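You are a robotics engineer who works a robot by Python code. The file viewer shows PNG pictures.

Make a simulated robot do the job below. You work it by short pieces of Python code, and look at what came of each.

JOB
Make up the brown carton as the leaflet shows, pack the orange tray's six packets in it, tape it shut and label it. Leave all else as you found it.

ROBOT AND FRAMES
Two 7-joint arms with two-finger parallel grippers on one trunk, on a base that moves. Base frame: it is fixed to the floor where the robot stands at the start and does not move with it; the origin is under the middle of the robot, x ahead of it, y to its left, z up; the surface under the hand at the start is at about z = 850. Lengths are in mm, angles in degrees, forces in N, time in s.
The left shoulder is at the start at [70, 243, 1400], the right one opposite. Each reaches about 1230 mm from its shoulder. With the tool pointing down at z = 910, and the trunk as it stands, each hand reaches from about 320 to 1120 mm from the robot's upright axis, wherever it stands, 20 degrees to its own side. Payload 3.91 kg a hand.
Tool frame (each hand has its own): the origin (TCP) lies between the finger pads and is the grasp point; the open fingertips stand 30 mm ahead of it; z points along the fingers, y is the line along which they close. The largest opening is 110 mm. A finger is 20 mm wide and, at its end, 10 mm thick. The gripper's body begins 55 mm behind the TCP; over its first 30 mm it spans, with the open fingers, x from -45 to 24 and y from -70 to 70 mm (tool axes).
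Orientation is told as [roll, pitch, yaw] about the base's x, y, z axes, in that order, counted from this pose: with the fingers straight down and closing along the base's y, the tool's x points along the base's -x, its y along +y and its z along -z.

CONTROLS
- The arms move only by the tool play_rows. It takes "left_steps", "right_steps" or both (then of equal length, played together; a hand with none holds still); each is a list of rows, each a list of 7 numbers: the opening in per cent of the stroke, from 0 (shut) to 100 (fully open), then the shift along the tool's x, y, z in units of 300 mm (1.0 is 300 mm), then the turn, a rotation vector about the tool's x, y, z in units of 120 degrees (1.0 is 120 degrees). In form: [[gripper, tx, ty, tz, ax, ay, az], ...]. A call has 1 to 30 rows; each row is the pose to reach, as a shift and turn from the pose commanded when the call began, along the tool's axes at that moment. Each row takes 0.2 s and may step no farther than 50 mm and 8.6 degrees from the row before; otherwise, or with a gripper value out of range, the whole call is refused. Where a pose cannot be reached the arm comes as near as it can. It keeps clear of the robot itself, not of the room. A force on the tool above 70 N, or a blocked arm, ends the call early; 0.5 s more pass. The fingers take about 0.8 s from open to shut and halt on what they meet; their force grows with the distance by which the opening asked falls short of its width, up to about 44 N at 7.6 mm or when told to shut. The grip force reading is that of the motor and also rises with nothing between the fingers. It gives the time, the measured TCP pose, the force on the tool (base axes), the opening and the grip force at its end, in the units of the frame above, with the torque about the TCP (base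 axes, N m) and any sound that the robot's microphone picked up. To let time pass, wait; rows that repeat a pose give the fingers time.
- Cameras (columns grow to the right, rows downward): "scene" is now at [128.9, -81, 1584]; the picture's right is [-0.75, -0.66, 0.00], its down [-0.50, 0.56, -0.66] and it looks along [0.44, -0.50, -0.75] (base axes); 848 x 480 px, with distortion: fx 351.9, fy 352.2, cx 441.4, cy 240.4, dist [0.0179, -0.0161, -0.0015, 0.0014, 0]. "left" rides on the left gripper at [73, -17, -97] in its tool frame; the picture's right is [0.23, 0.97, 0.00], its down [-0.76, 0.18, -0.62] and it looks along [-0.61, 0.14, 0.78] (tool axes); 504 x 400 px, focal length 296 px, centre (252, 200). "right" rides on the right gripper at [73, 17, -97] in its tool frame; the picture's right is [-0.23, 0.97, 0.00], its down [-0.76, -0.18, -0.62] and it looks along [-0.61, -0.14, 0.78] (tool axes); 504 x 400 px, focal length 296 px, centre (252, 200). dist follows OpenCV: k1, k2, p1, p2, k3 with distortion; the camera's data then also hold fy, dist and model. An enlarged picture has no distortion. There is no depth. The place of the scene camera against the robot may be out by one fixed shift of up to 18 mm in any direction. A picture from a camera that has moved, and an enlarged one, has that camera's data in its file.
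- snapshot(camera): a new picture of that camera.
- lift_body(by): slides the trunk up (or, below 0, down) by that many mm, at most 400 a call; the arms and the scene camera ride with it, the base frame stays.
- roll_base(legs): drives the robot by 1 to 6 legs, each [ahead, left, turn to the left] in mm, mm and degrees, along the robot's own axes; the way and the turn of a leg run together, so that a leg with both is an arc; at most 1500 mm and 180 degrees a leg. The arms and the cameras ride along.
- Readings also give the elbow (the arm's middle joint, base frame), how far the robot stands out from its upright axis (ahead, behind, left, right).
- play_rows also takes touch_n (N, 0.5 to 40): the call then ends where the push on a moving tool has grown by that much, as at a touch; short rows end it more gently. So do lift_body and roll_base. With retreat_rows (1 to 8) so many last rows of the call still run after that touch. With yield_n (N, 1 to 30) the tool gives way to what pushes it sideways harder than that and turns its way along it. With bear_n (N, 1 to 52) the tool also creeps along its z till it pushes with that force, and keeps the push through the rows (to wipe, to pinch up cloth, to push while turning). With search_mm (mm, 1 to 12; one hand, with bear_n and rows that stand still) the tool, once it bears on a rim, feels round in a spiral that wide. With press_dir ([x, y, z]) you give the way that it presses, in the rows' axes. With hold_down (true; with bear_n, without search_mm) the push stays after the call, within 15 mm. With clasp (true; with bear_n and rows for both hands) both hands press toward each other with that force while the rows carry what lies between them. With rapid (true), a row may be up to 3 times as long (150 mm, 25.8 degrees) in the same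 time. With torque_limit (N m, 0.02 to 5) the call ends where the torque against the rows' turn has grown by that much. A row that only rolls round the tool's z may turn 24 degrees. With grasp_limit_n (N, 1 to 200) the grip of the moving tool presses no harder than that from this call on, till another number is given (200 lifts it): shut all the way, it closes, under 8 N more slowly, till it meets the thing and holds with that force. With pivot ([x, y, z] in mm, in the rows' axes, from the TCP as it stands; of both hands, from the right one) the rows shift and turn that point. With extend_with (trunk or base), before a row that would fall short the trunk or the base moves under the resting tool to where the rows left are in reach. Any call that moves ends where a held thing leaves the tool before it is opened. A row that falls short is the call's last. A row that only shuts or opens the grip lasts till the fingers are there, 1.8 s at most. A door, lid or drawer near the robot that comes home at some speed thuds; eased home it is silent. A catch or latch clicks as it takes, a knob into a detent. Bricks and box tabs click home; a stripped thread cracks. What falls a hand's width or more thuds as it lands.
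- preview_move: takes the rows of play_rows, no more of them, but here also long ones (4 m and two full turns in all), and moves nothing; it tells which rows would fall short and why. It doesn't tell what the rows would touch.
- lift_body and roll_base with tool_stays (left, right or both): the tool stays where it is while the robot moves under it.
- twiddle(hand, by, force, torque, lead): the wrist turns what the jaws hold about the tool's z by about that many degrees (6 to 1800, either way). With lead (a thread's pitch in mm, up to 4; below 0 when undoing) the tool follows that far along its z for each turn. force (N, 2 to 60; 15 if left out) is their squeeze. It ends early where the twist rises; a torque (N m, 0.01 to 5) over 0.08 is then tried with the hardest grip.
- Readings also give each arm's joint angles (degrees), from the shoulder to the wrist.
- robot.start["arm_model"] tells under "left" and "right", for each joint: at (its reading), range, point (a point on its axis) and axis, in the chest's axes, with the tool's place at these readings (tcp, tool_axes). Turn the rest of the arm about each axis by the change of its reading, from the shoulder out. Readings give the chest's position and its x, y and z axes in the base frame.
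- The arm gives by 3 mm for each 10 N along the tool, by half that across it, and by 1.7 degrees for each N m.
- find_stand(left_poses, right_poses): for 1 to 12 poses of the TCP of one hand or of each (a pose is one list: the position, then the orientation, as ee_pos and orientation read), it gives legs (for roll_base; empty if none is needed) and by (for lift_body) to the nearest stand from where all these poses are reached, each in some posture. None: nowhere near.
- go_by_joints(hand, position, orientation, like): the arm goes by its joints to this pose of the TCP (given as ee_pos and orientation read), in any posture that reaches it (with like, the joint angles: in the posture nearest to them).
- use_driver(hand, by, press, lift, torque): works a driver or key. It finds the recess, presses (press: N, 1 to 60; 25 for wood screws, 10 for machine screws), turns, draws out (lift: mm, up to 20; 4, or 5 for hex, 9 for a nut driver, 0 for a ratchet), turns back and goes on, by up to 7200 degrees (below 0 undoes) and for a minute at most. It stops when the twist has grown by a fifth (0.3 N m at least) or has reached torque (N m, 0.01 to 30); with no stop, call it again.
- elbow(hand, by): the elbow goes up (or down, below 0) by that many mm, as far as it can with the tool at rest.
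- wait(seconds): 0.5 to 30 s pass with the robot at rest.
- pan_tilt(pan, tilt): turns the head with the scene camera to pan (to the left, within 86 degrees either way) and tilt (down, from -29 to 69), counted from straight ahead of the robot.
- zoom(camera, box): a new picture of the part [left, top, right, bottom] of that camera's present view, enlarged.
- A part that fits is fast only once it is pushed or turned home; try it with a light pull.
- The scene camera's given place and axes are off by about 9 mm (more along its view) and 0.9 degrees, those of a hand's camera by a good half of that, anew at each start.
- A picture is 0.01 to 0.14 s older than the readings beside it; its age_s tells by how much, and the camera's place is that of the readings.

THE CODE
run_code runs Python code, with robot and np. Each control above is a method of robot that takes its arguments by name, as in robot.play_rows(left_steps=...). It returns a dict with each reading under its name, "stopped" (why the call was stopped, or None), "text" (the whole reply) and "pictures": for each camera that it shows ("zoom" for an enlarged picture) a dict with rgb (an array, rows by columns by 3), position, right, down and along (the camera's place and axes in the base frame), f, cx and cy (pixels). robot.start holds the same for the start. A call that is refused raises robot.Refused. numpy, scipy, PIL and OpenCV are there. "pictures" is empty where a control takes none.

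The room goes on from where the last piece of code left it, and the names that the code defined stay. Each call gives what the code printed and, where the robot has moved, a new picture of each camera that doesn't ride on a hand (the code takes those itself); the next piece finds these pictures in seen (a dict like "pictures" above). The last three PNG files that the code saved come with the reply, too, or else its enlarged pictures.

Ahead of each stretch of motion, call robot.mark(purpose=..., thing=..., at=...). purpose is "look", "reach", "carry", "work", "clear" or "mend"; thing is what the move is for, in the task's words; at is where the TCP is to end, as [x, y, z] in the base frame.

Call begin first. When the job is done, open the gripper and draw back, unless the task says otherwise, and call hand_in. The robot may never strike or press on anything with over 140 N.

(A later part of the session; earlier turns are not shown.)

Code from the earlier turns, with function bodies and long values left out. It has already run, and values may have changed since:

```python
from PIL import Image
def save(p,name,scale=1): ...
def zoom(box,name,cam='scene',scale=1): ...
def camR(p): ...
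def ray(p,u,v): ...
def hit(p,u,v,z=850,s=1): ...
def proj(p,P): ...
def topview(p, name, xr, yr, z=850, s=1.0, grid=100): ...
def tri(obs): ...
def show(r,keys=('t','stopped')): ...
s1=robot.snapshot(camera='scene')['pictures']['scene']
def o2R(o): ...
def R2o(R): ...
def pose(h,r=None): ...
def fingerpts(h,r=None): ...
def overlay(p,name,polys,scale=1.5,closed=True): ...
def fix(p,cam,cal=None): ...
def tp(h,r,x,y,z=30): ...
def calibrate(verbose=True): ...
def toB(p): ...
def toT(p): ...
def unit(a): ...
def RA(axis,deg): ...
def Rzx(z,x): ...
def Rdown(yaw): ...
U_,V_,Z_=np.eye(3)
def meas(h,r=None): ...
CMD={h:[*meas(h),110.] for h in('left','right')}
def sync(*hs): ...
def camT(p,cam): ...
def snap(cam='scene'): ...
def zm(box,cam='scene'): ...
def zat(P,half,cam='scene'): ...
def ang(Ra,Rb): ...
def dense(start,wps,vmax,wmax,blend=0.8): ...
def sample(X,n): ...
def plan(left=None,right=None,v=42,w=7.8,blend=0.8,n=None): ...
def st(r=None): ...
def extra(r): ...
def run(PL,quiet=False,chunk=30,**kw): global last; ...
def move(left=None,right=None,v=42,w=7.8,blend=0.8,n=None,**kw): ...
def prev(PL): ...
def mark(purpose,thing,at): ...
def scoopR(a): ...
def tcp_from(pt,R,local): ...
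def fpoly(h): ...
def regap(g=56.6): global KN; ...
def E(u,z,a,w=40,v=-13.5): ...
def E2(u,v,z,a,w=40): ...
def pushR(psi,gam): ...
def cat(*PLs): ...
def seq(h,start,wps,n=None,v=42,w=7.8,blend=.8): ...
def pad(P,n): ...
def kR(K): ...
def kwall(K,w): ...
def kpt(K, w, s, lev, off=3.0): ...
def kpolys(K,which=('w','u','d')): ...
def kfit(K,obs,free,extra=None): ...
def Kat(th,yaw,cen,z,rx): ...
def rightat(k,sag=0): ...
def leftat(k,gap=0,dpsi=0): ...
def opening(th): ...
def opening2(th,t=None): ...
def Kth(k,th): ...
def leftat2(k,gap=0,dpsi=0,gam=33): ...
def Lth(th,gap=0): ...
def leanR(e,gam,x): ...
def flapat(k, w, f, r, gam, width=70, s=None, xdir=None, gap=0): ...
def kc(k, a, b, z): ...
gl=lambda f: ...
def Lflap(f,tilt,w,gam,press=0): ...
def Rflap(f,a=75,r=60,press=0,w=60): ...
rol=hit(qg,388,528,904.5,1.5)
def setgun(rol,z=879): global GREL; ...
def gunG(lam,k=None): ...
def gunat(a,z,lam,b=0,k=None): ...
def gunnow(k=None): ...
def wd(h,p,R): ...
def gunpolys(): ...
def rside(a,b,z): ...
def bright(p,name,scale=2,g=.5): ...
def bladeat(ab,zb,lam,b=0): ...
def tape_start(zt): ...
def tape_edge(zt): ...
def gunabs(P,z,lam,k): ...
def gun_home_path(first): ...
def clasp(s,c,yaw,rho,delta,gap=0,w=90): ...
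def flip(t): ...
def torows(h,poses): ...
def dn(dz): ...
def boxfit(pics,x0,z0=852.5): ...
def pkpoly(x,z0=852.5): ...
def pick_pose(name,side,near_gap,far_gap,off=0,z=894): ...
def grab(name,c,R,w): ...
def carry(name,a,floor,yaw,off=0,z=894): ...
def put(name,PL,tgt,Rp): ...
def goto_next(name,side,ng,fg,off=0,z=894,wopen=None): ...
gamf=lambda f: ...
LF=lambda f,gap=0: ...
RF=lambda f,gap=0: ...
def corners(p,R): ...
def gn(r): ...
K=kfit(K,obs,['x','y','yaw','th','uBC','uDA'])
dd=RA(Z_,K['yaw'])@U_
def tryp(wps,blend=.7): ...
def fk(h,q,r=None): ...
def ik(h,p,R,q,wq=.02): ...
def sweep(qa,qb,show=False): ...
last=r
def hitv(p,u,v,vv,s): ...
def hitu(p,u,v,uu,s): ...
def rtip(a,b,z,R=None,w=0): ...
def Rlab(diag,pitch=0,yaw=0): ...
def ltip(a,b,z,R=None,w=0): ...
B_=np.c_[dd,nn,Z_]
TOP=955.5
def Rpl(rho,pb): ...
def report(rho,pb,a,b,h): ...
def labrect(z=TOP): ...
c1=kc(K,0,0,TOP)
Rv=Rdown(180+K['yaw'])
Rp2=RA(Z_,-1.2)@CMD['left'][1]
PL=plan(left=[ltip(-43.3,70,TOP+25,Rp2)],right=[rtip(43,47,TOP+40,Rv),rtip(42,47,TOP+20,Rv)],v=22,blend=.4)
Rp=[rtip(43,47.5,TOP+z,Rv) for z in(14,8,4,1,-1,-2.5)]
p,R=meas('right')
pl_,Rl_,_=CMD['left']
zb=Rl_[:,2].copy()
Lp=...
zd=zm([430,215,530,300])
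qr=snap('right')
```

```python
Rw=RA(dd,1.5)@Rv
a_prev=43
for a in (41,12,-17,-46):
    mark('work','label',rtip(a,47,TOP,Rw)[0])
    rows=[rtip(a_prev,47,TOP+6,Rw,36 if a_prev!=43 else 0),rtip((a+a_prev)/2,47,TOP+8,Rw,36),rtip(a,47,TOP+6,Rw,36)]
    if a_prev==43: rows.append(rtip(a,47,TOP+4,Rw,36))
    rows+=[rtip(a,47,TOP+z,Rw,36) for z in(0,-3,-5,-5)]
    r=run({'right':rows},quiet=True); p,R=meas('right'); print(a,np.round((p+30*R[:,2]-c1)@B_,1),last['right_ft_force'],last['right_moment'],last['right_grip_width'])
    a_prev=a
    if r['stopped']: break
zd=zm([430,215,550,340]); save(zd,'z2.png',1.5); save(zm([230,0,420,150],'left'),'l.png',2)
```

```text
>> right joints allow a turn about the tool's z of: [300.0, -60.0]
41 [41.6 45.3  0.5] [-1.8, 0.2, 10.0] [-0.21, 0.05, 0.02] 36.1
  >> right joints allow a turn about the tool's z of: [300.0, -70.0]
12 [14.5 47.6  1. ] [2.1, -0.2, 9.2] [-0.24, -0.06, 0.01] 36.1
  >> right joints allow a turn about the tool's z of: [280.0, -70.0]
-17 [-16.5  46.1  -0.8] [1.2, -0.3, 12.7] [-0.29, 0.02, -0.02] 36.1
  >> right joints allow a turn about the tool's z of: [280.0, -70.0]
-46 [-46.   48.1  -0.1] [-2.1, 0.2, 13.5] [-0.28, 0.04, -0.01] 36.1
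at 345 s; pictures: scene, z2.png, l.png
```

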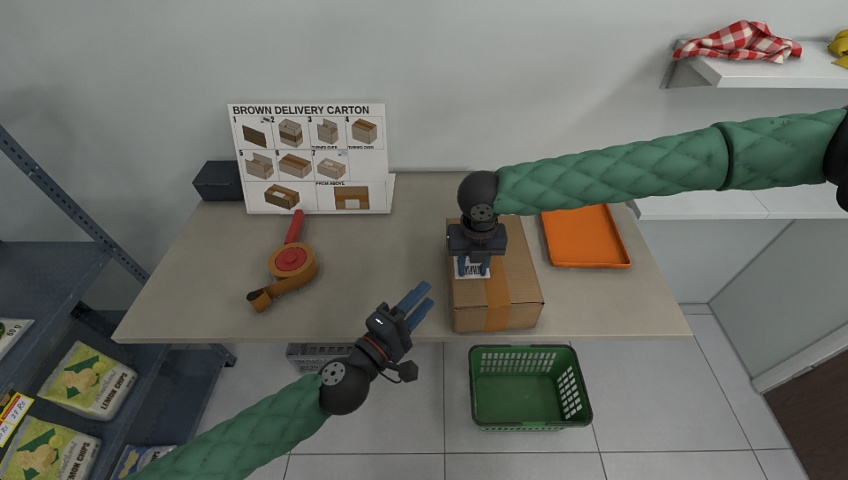

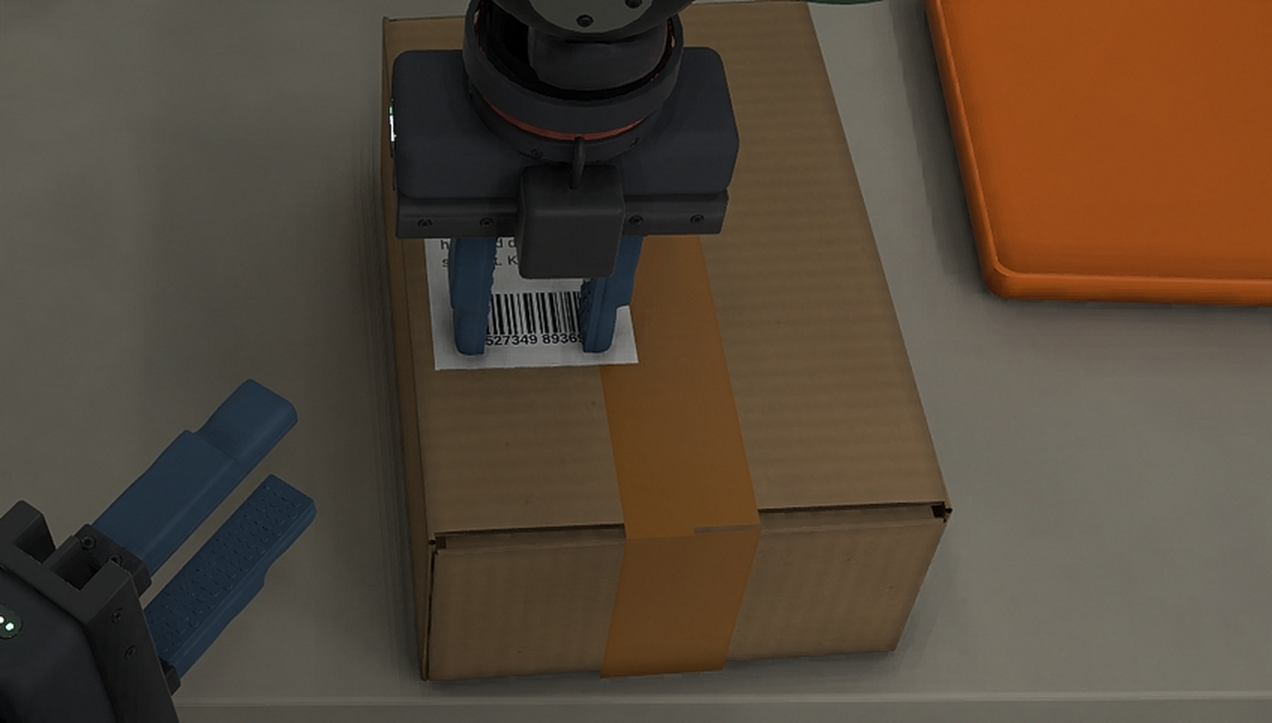

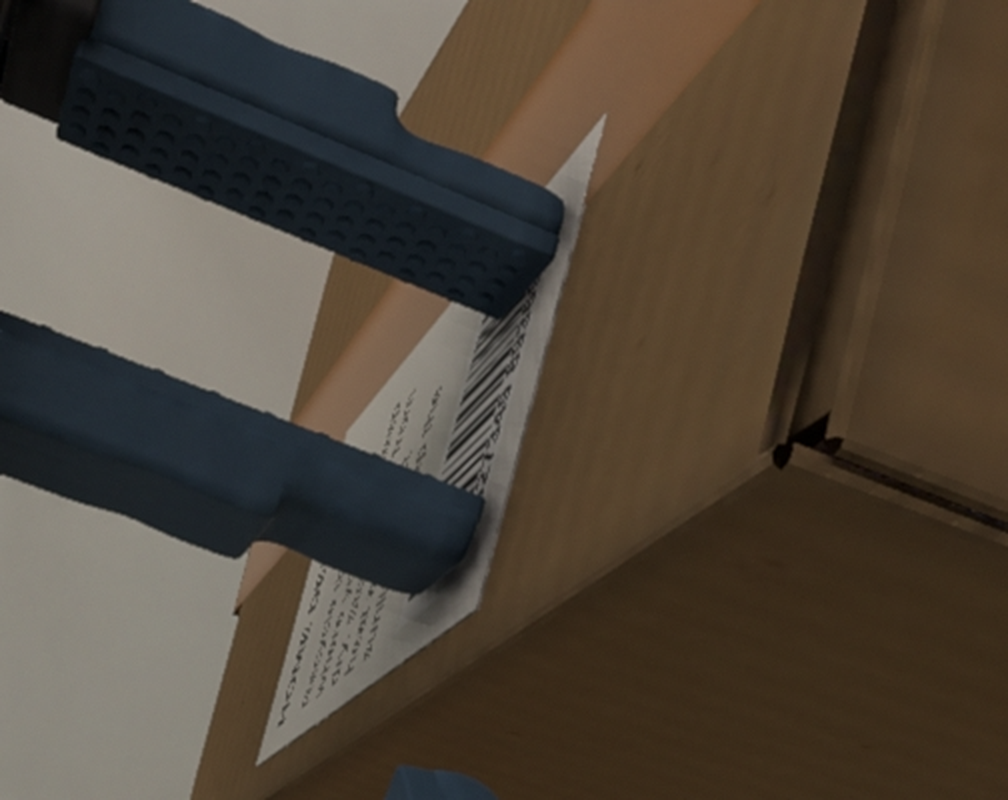

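```python
Rw=RA(dd,-2.0)@Rv
mark('work','label',rtip(-46,47,TOP,Rw)[0])
r=run({'right':[rtip(-46,47,TOP-4.5,Rw,36)]*2},quiet=True); print(last['right_ft_force'],last['right_moment'])
a_prev=-46
for a in (-3,40):
    mark('work','label',rtip(a,47,TOP,Rw)[0])
    rows=[rtip(a_prev,47,TOP+6,Rw,36),rtip((a+a_prev)/2,47,TOP+9,Rw,36),rtip(a,47,TOP+6,Rw,36)]+[rtip(a,47,TOP+z,Rw,36) for z in(0,-3,-5,-5)]
    r=run({'right':rows},quiet=True); p,R=meas('right'); print(a,np.round((p+30*R[:,2]-c1)@B_,1),last['right_ft_force'],last['right_moment'])
    a_prev=a
    if r['stopped']: break
save(zm([230,0,420,150],'left'),'l.png',2)
```

```text
>> right joints allow a turn about the tool's z of: [290.0, -80.0]
[-2.4, -0.5, 12.2] [0.17, 0.06, 0.09]
  >> right joints allow a turn about the tool's z of: [280.0, -70.0]
-3 [-1.3 47.1 -0.8] [0.3, -1.3, 10.8] [0.23, -0.04, -0.07]
  >> right joints allow a turn about the tool's z of: [300.0, -60.0]
40 [41.1 47.9  1.4] [-0.9, -1.6, 11.7] [0.18, 0.03, -0.02]
at 348 s; pictures: scene, l.png
```

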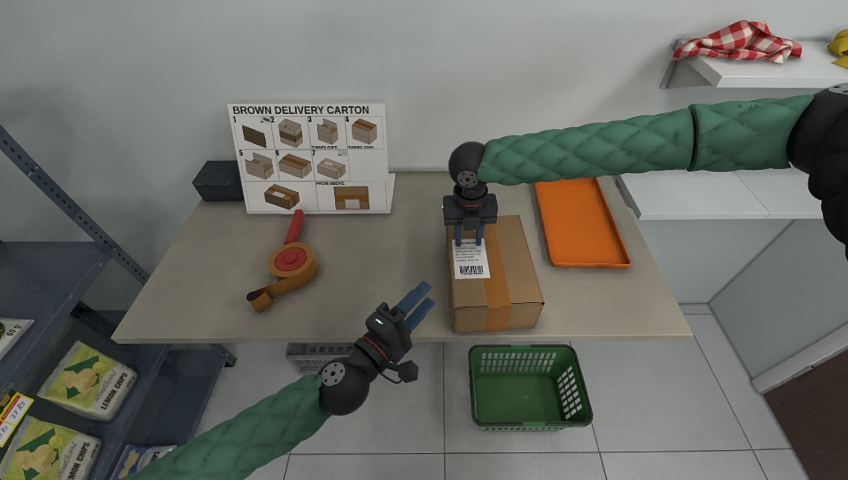

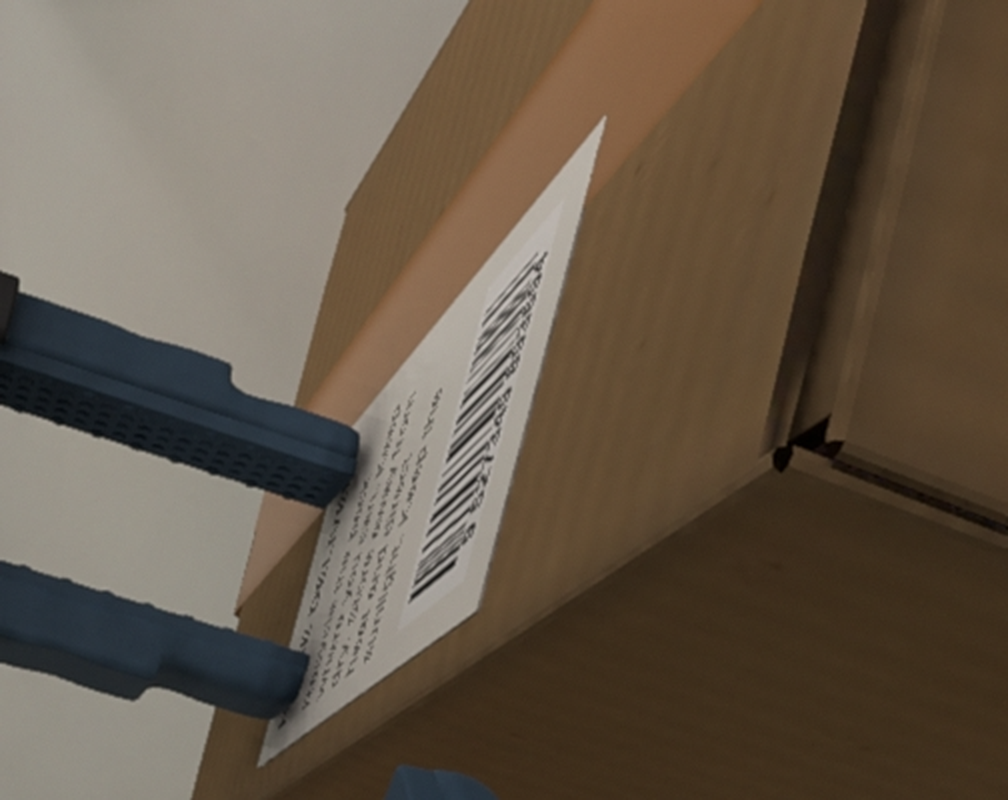

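```python
p_=CMD['right'][0]; pl_,Rl_,_=CMD['left']
end=np.array([680,-330,1150.])
mark('clear','brown carton',end)
PL=plan(right=[(p_+[0,0,55],),(end,Rv,100)],left=[(pl_+[-20,70,50],Rl_,100)],blend=.7); r=prev(PL)
run(PL)
q1=zm([420,190,570,345]); save(q1,'z1.png',1.5)
sc=zm([150,90,700,360]); save(sc,'z2.png',1.5)
save(snap('left'),'l.png',2)
```

```text
10 rows; every row is in reach
  >> left joints allow a turn about the tool's z of: [200.0, -210.0] | right joints allow a turn about the tool's z of: [300.0, -40.0]
t 351.7 stopped: None
  L [ 485.9  119.  1054.8] z [0.78, -0.63, 0.03] x [-0.63, -0.77, 0.1] F [0.9 0.9 0.1] M [0.02, -0.01, -0.01] w 99.3 gf 0.0 q [ -7  52 -40 138 124  20   1] err 2.4 0.4
  R [ 679.  -329.  1149.2] z [0.0, -0.0, -1.0] x [1.0, 0.03, 0.0] F [0.9 0.5 1. ] M [0.01, -0.02, 0.0] w 100.0 gf 0.1 q [  96   63 -104  117   88  -81 -128] err 1.6 0.2
at 352 s; pictures: scene, z1.png, z2.png, l.png
```

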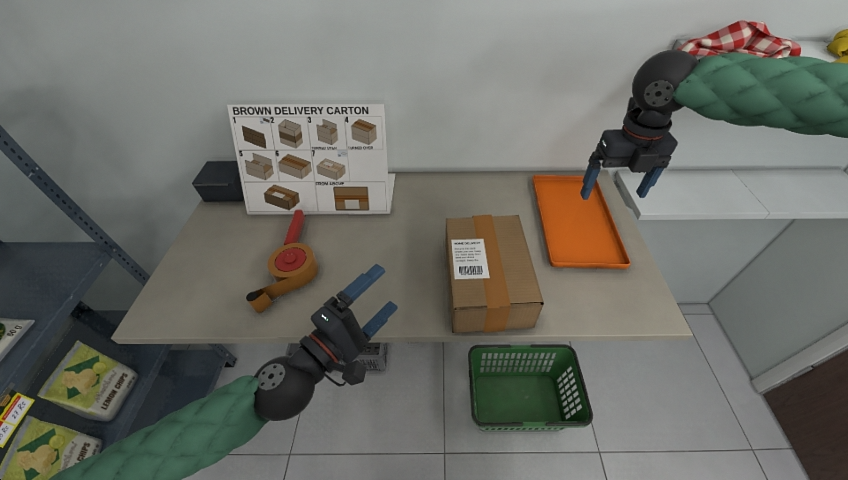

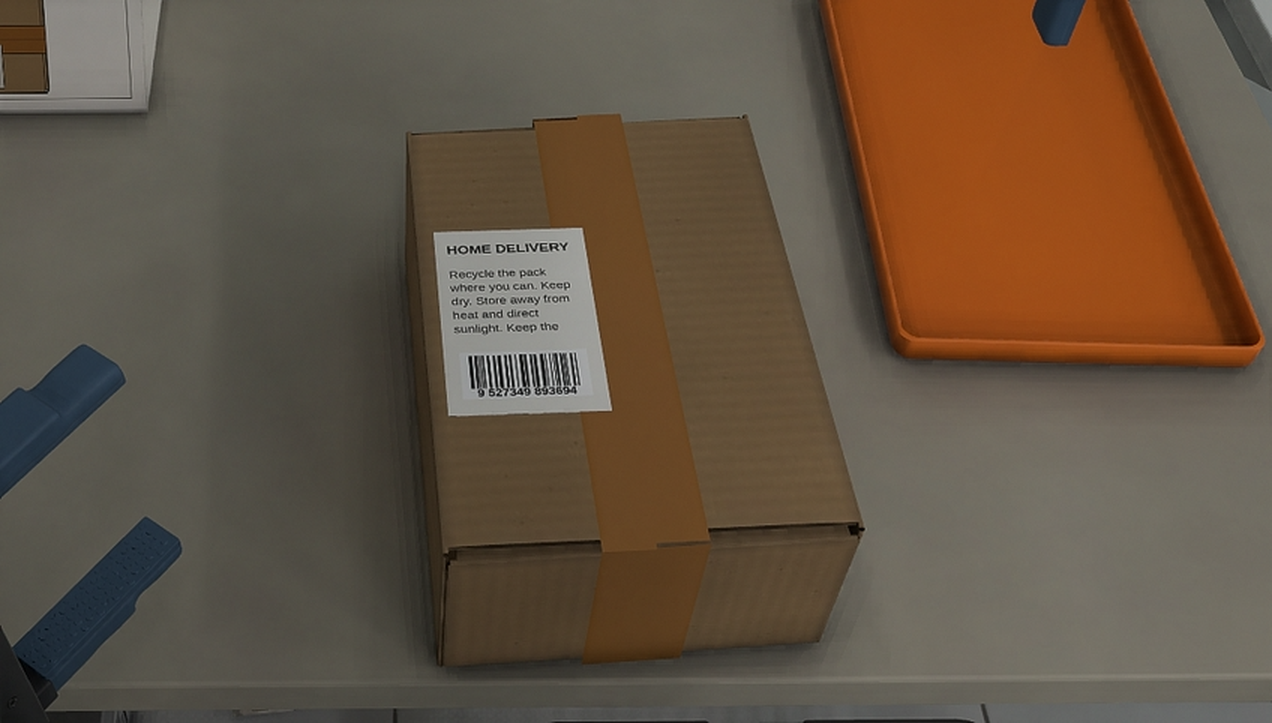

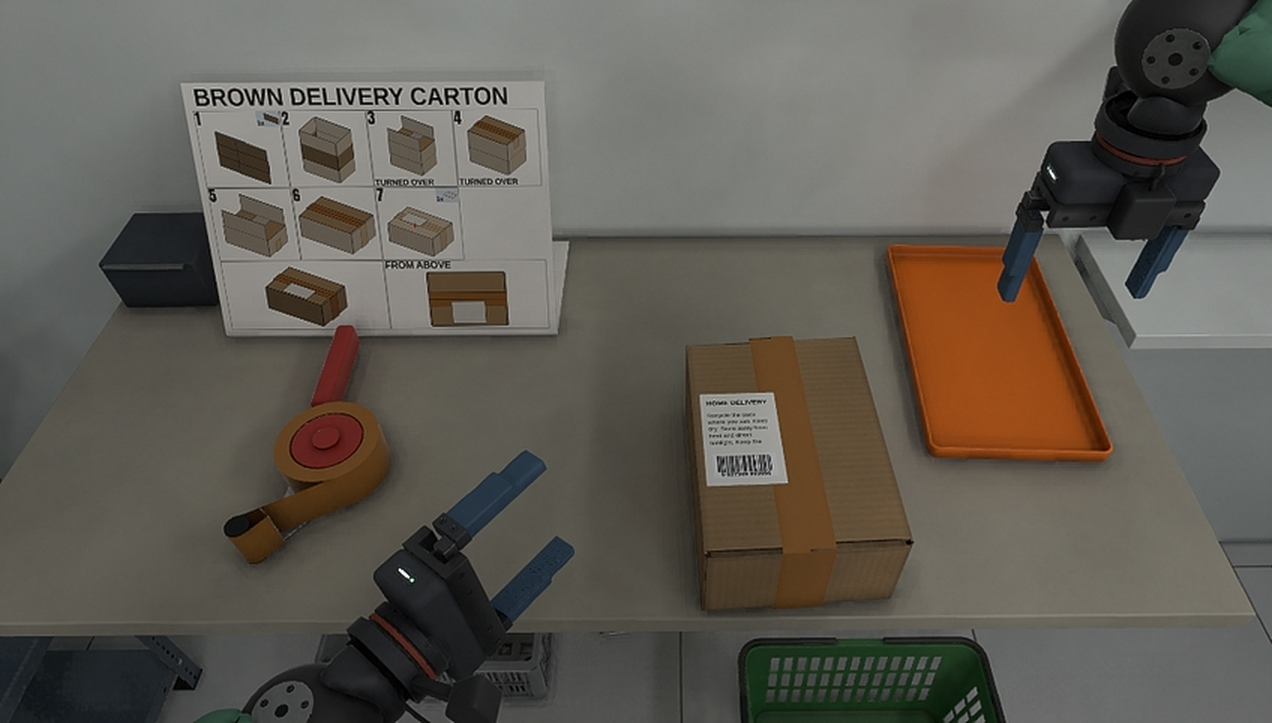

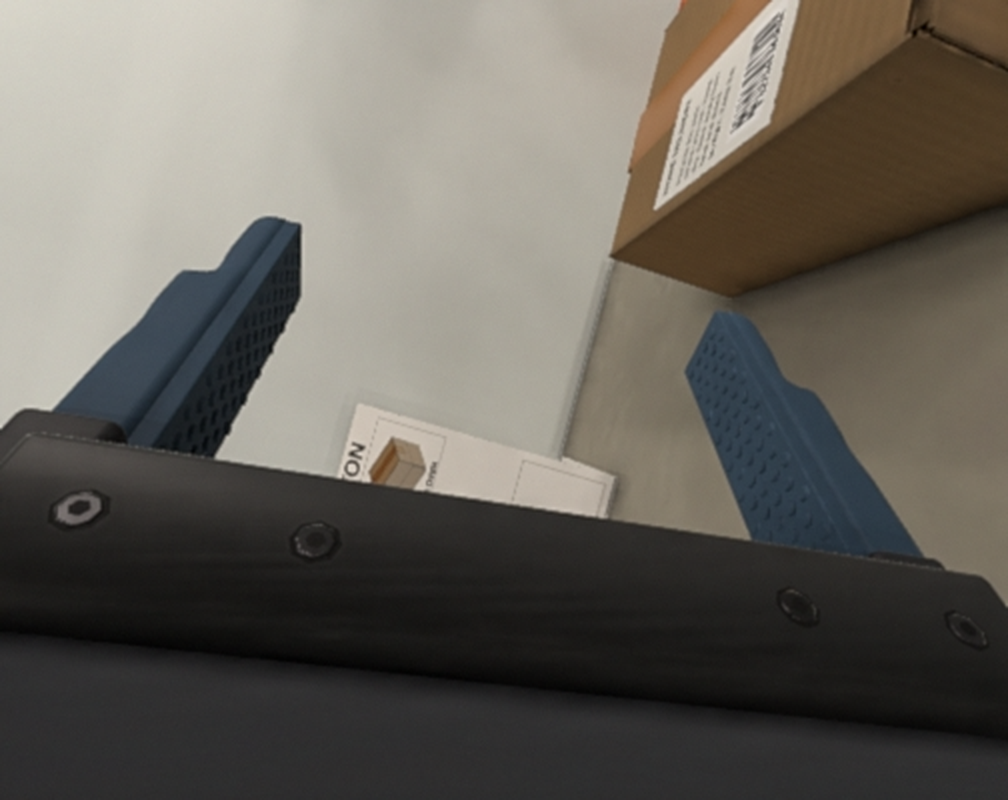

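```python
save(zm([225,100,395,220]),'z1.png',1.5)
P=np.array([(hit(q1,*uv,TOP,1.5)-c1)@B_ for uv in((434,233),(582,228),(611,410),(448,416))]); print('label',np.round(P[:,:2],1),P.mean(0))
print('top corners',np.round([(hit(q1,*uv,TOP-1,1.5)-c1)@B_ for uv in((407,134),(746,118),(861,524),(442,550))],1))
print('dispenser foot',hit(sc,124,306,850,1.5),'was (963,731)')
print('roller',hit(sc,237,524,904,1.5),'was',rol)
a_=np.asarray(snap('scene')['rgb']); b_=np.asarray(s1['rgb']) if isinstance(s1,dict) and 'rgb' in s1 else None
if b_ is not None: Image.fromarray(np.vstack([b_,a_]).astype(np.uint8)).save('cmp.png')
```

```text
label [[ 51.9  84.9]
 [ 52.2   9.4]
 [-61.1   9.4]
 [-61.4  85.1]] [-4.6 47.2  0. ]
top corners [[ 124.6   95.1   -1. ]
 [ 129.2  -89.2   -1. ]
 [-125.8  -92.6   -1. ]
 [-131.4   92.2   -1. ]]
dispenser foot [963.8 736.5 850. ] was (963,731)
roller [588.8 431.8 904. ] was [586.9 430.3 904.5]
at 352 s; pictures: z1.png, cmp.png
```

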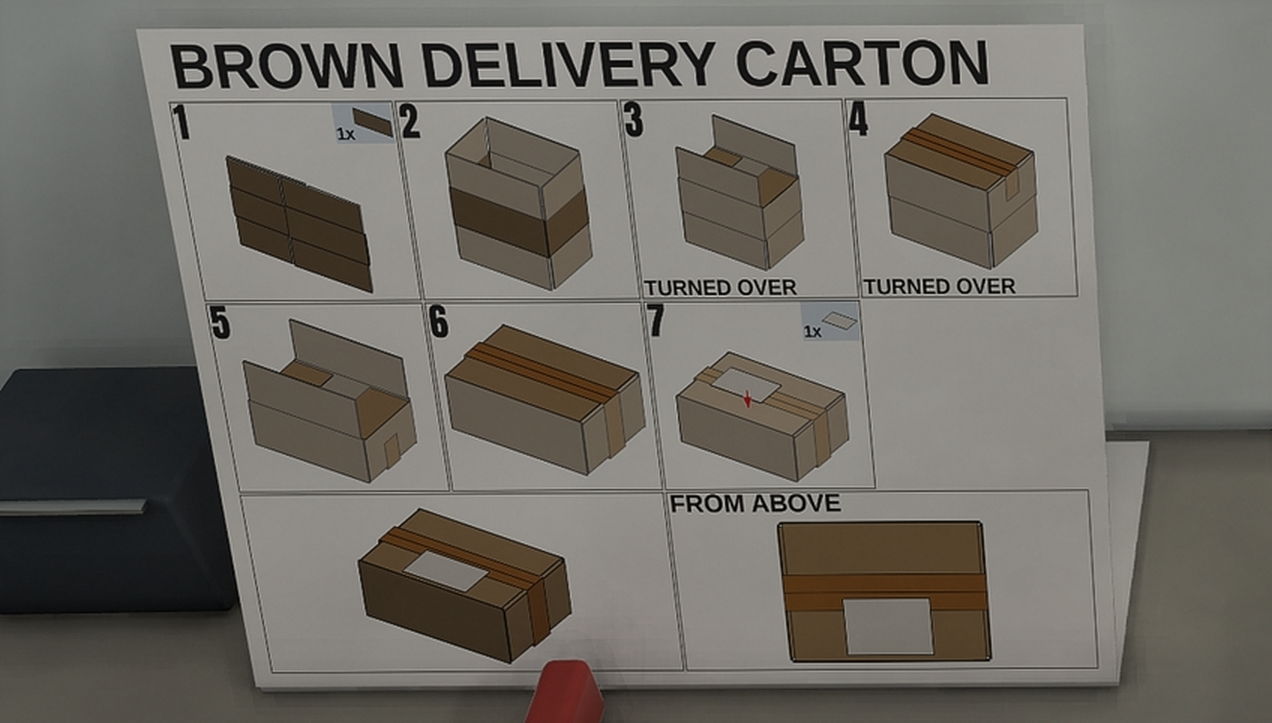

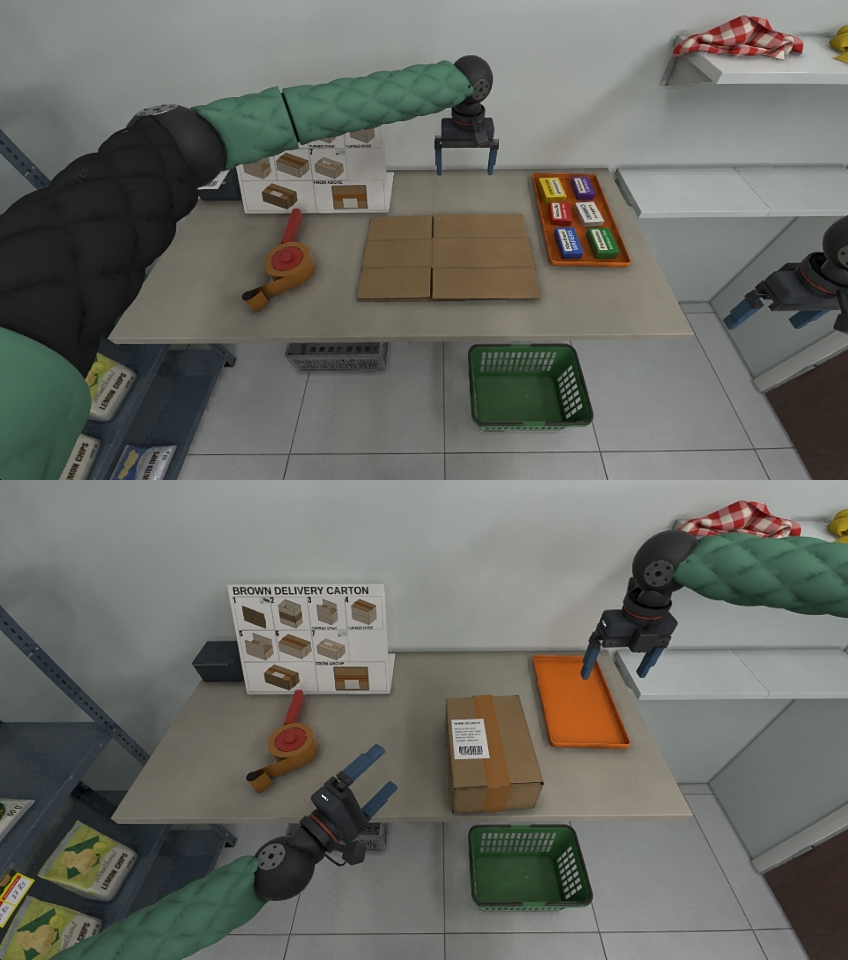

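Request:
hand_in()

```text
Handed in.
```

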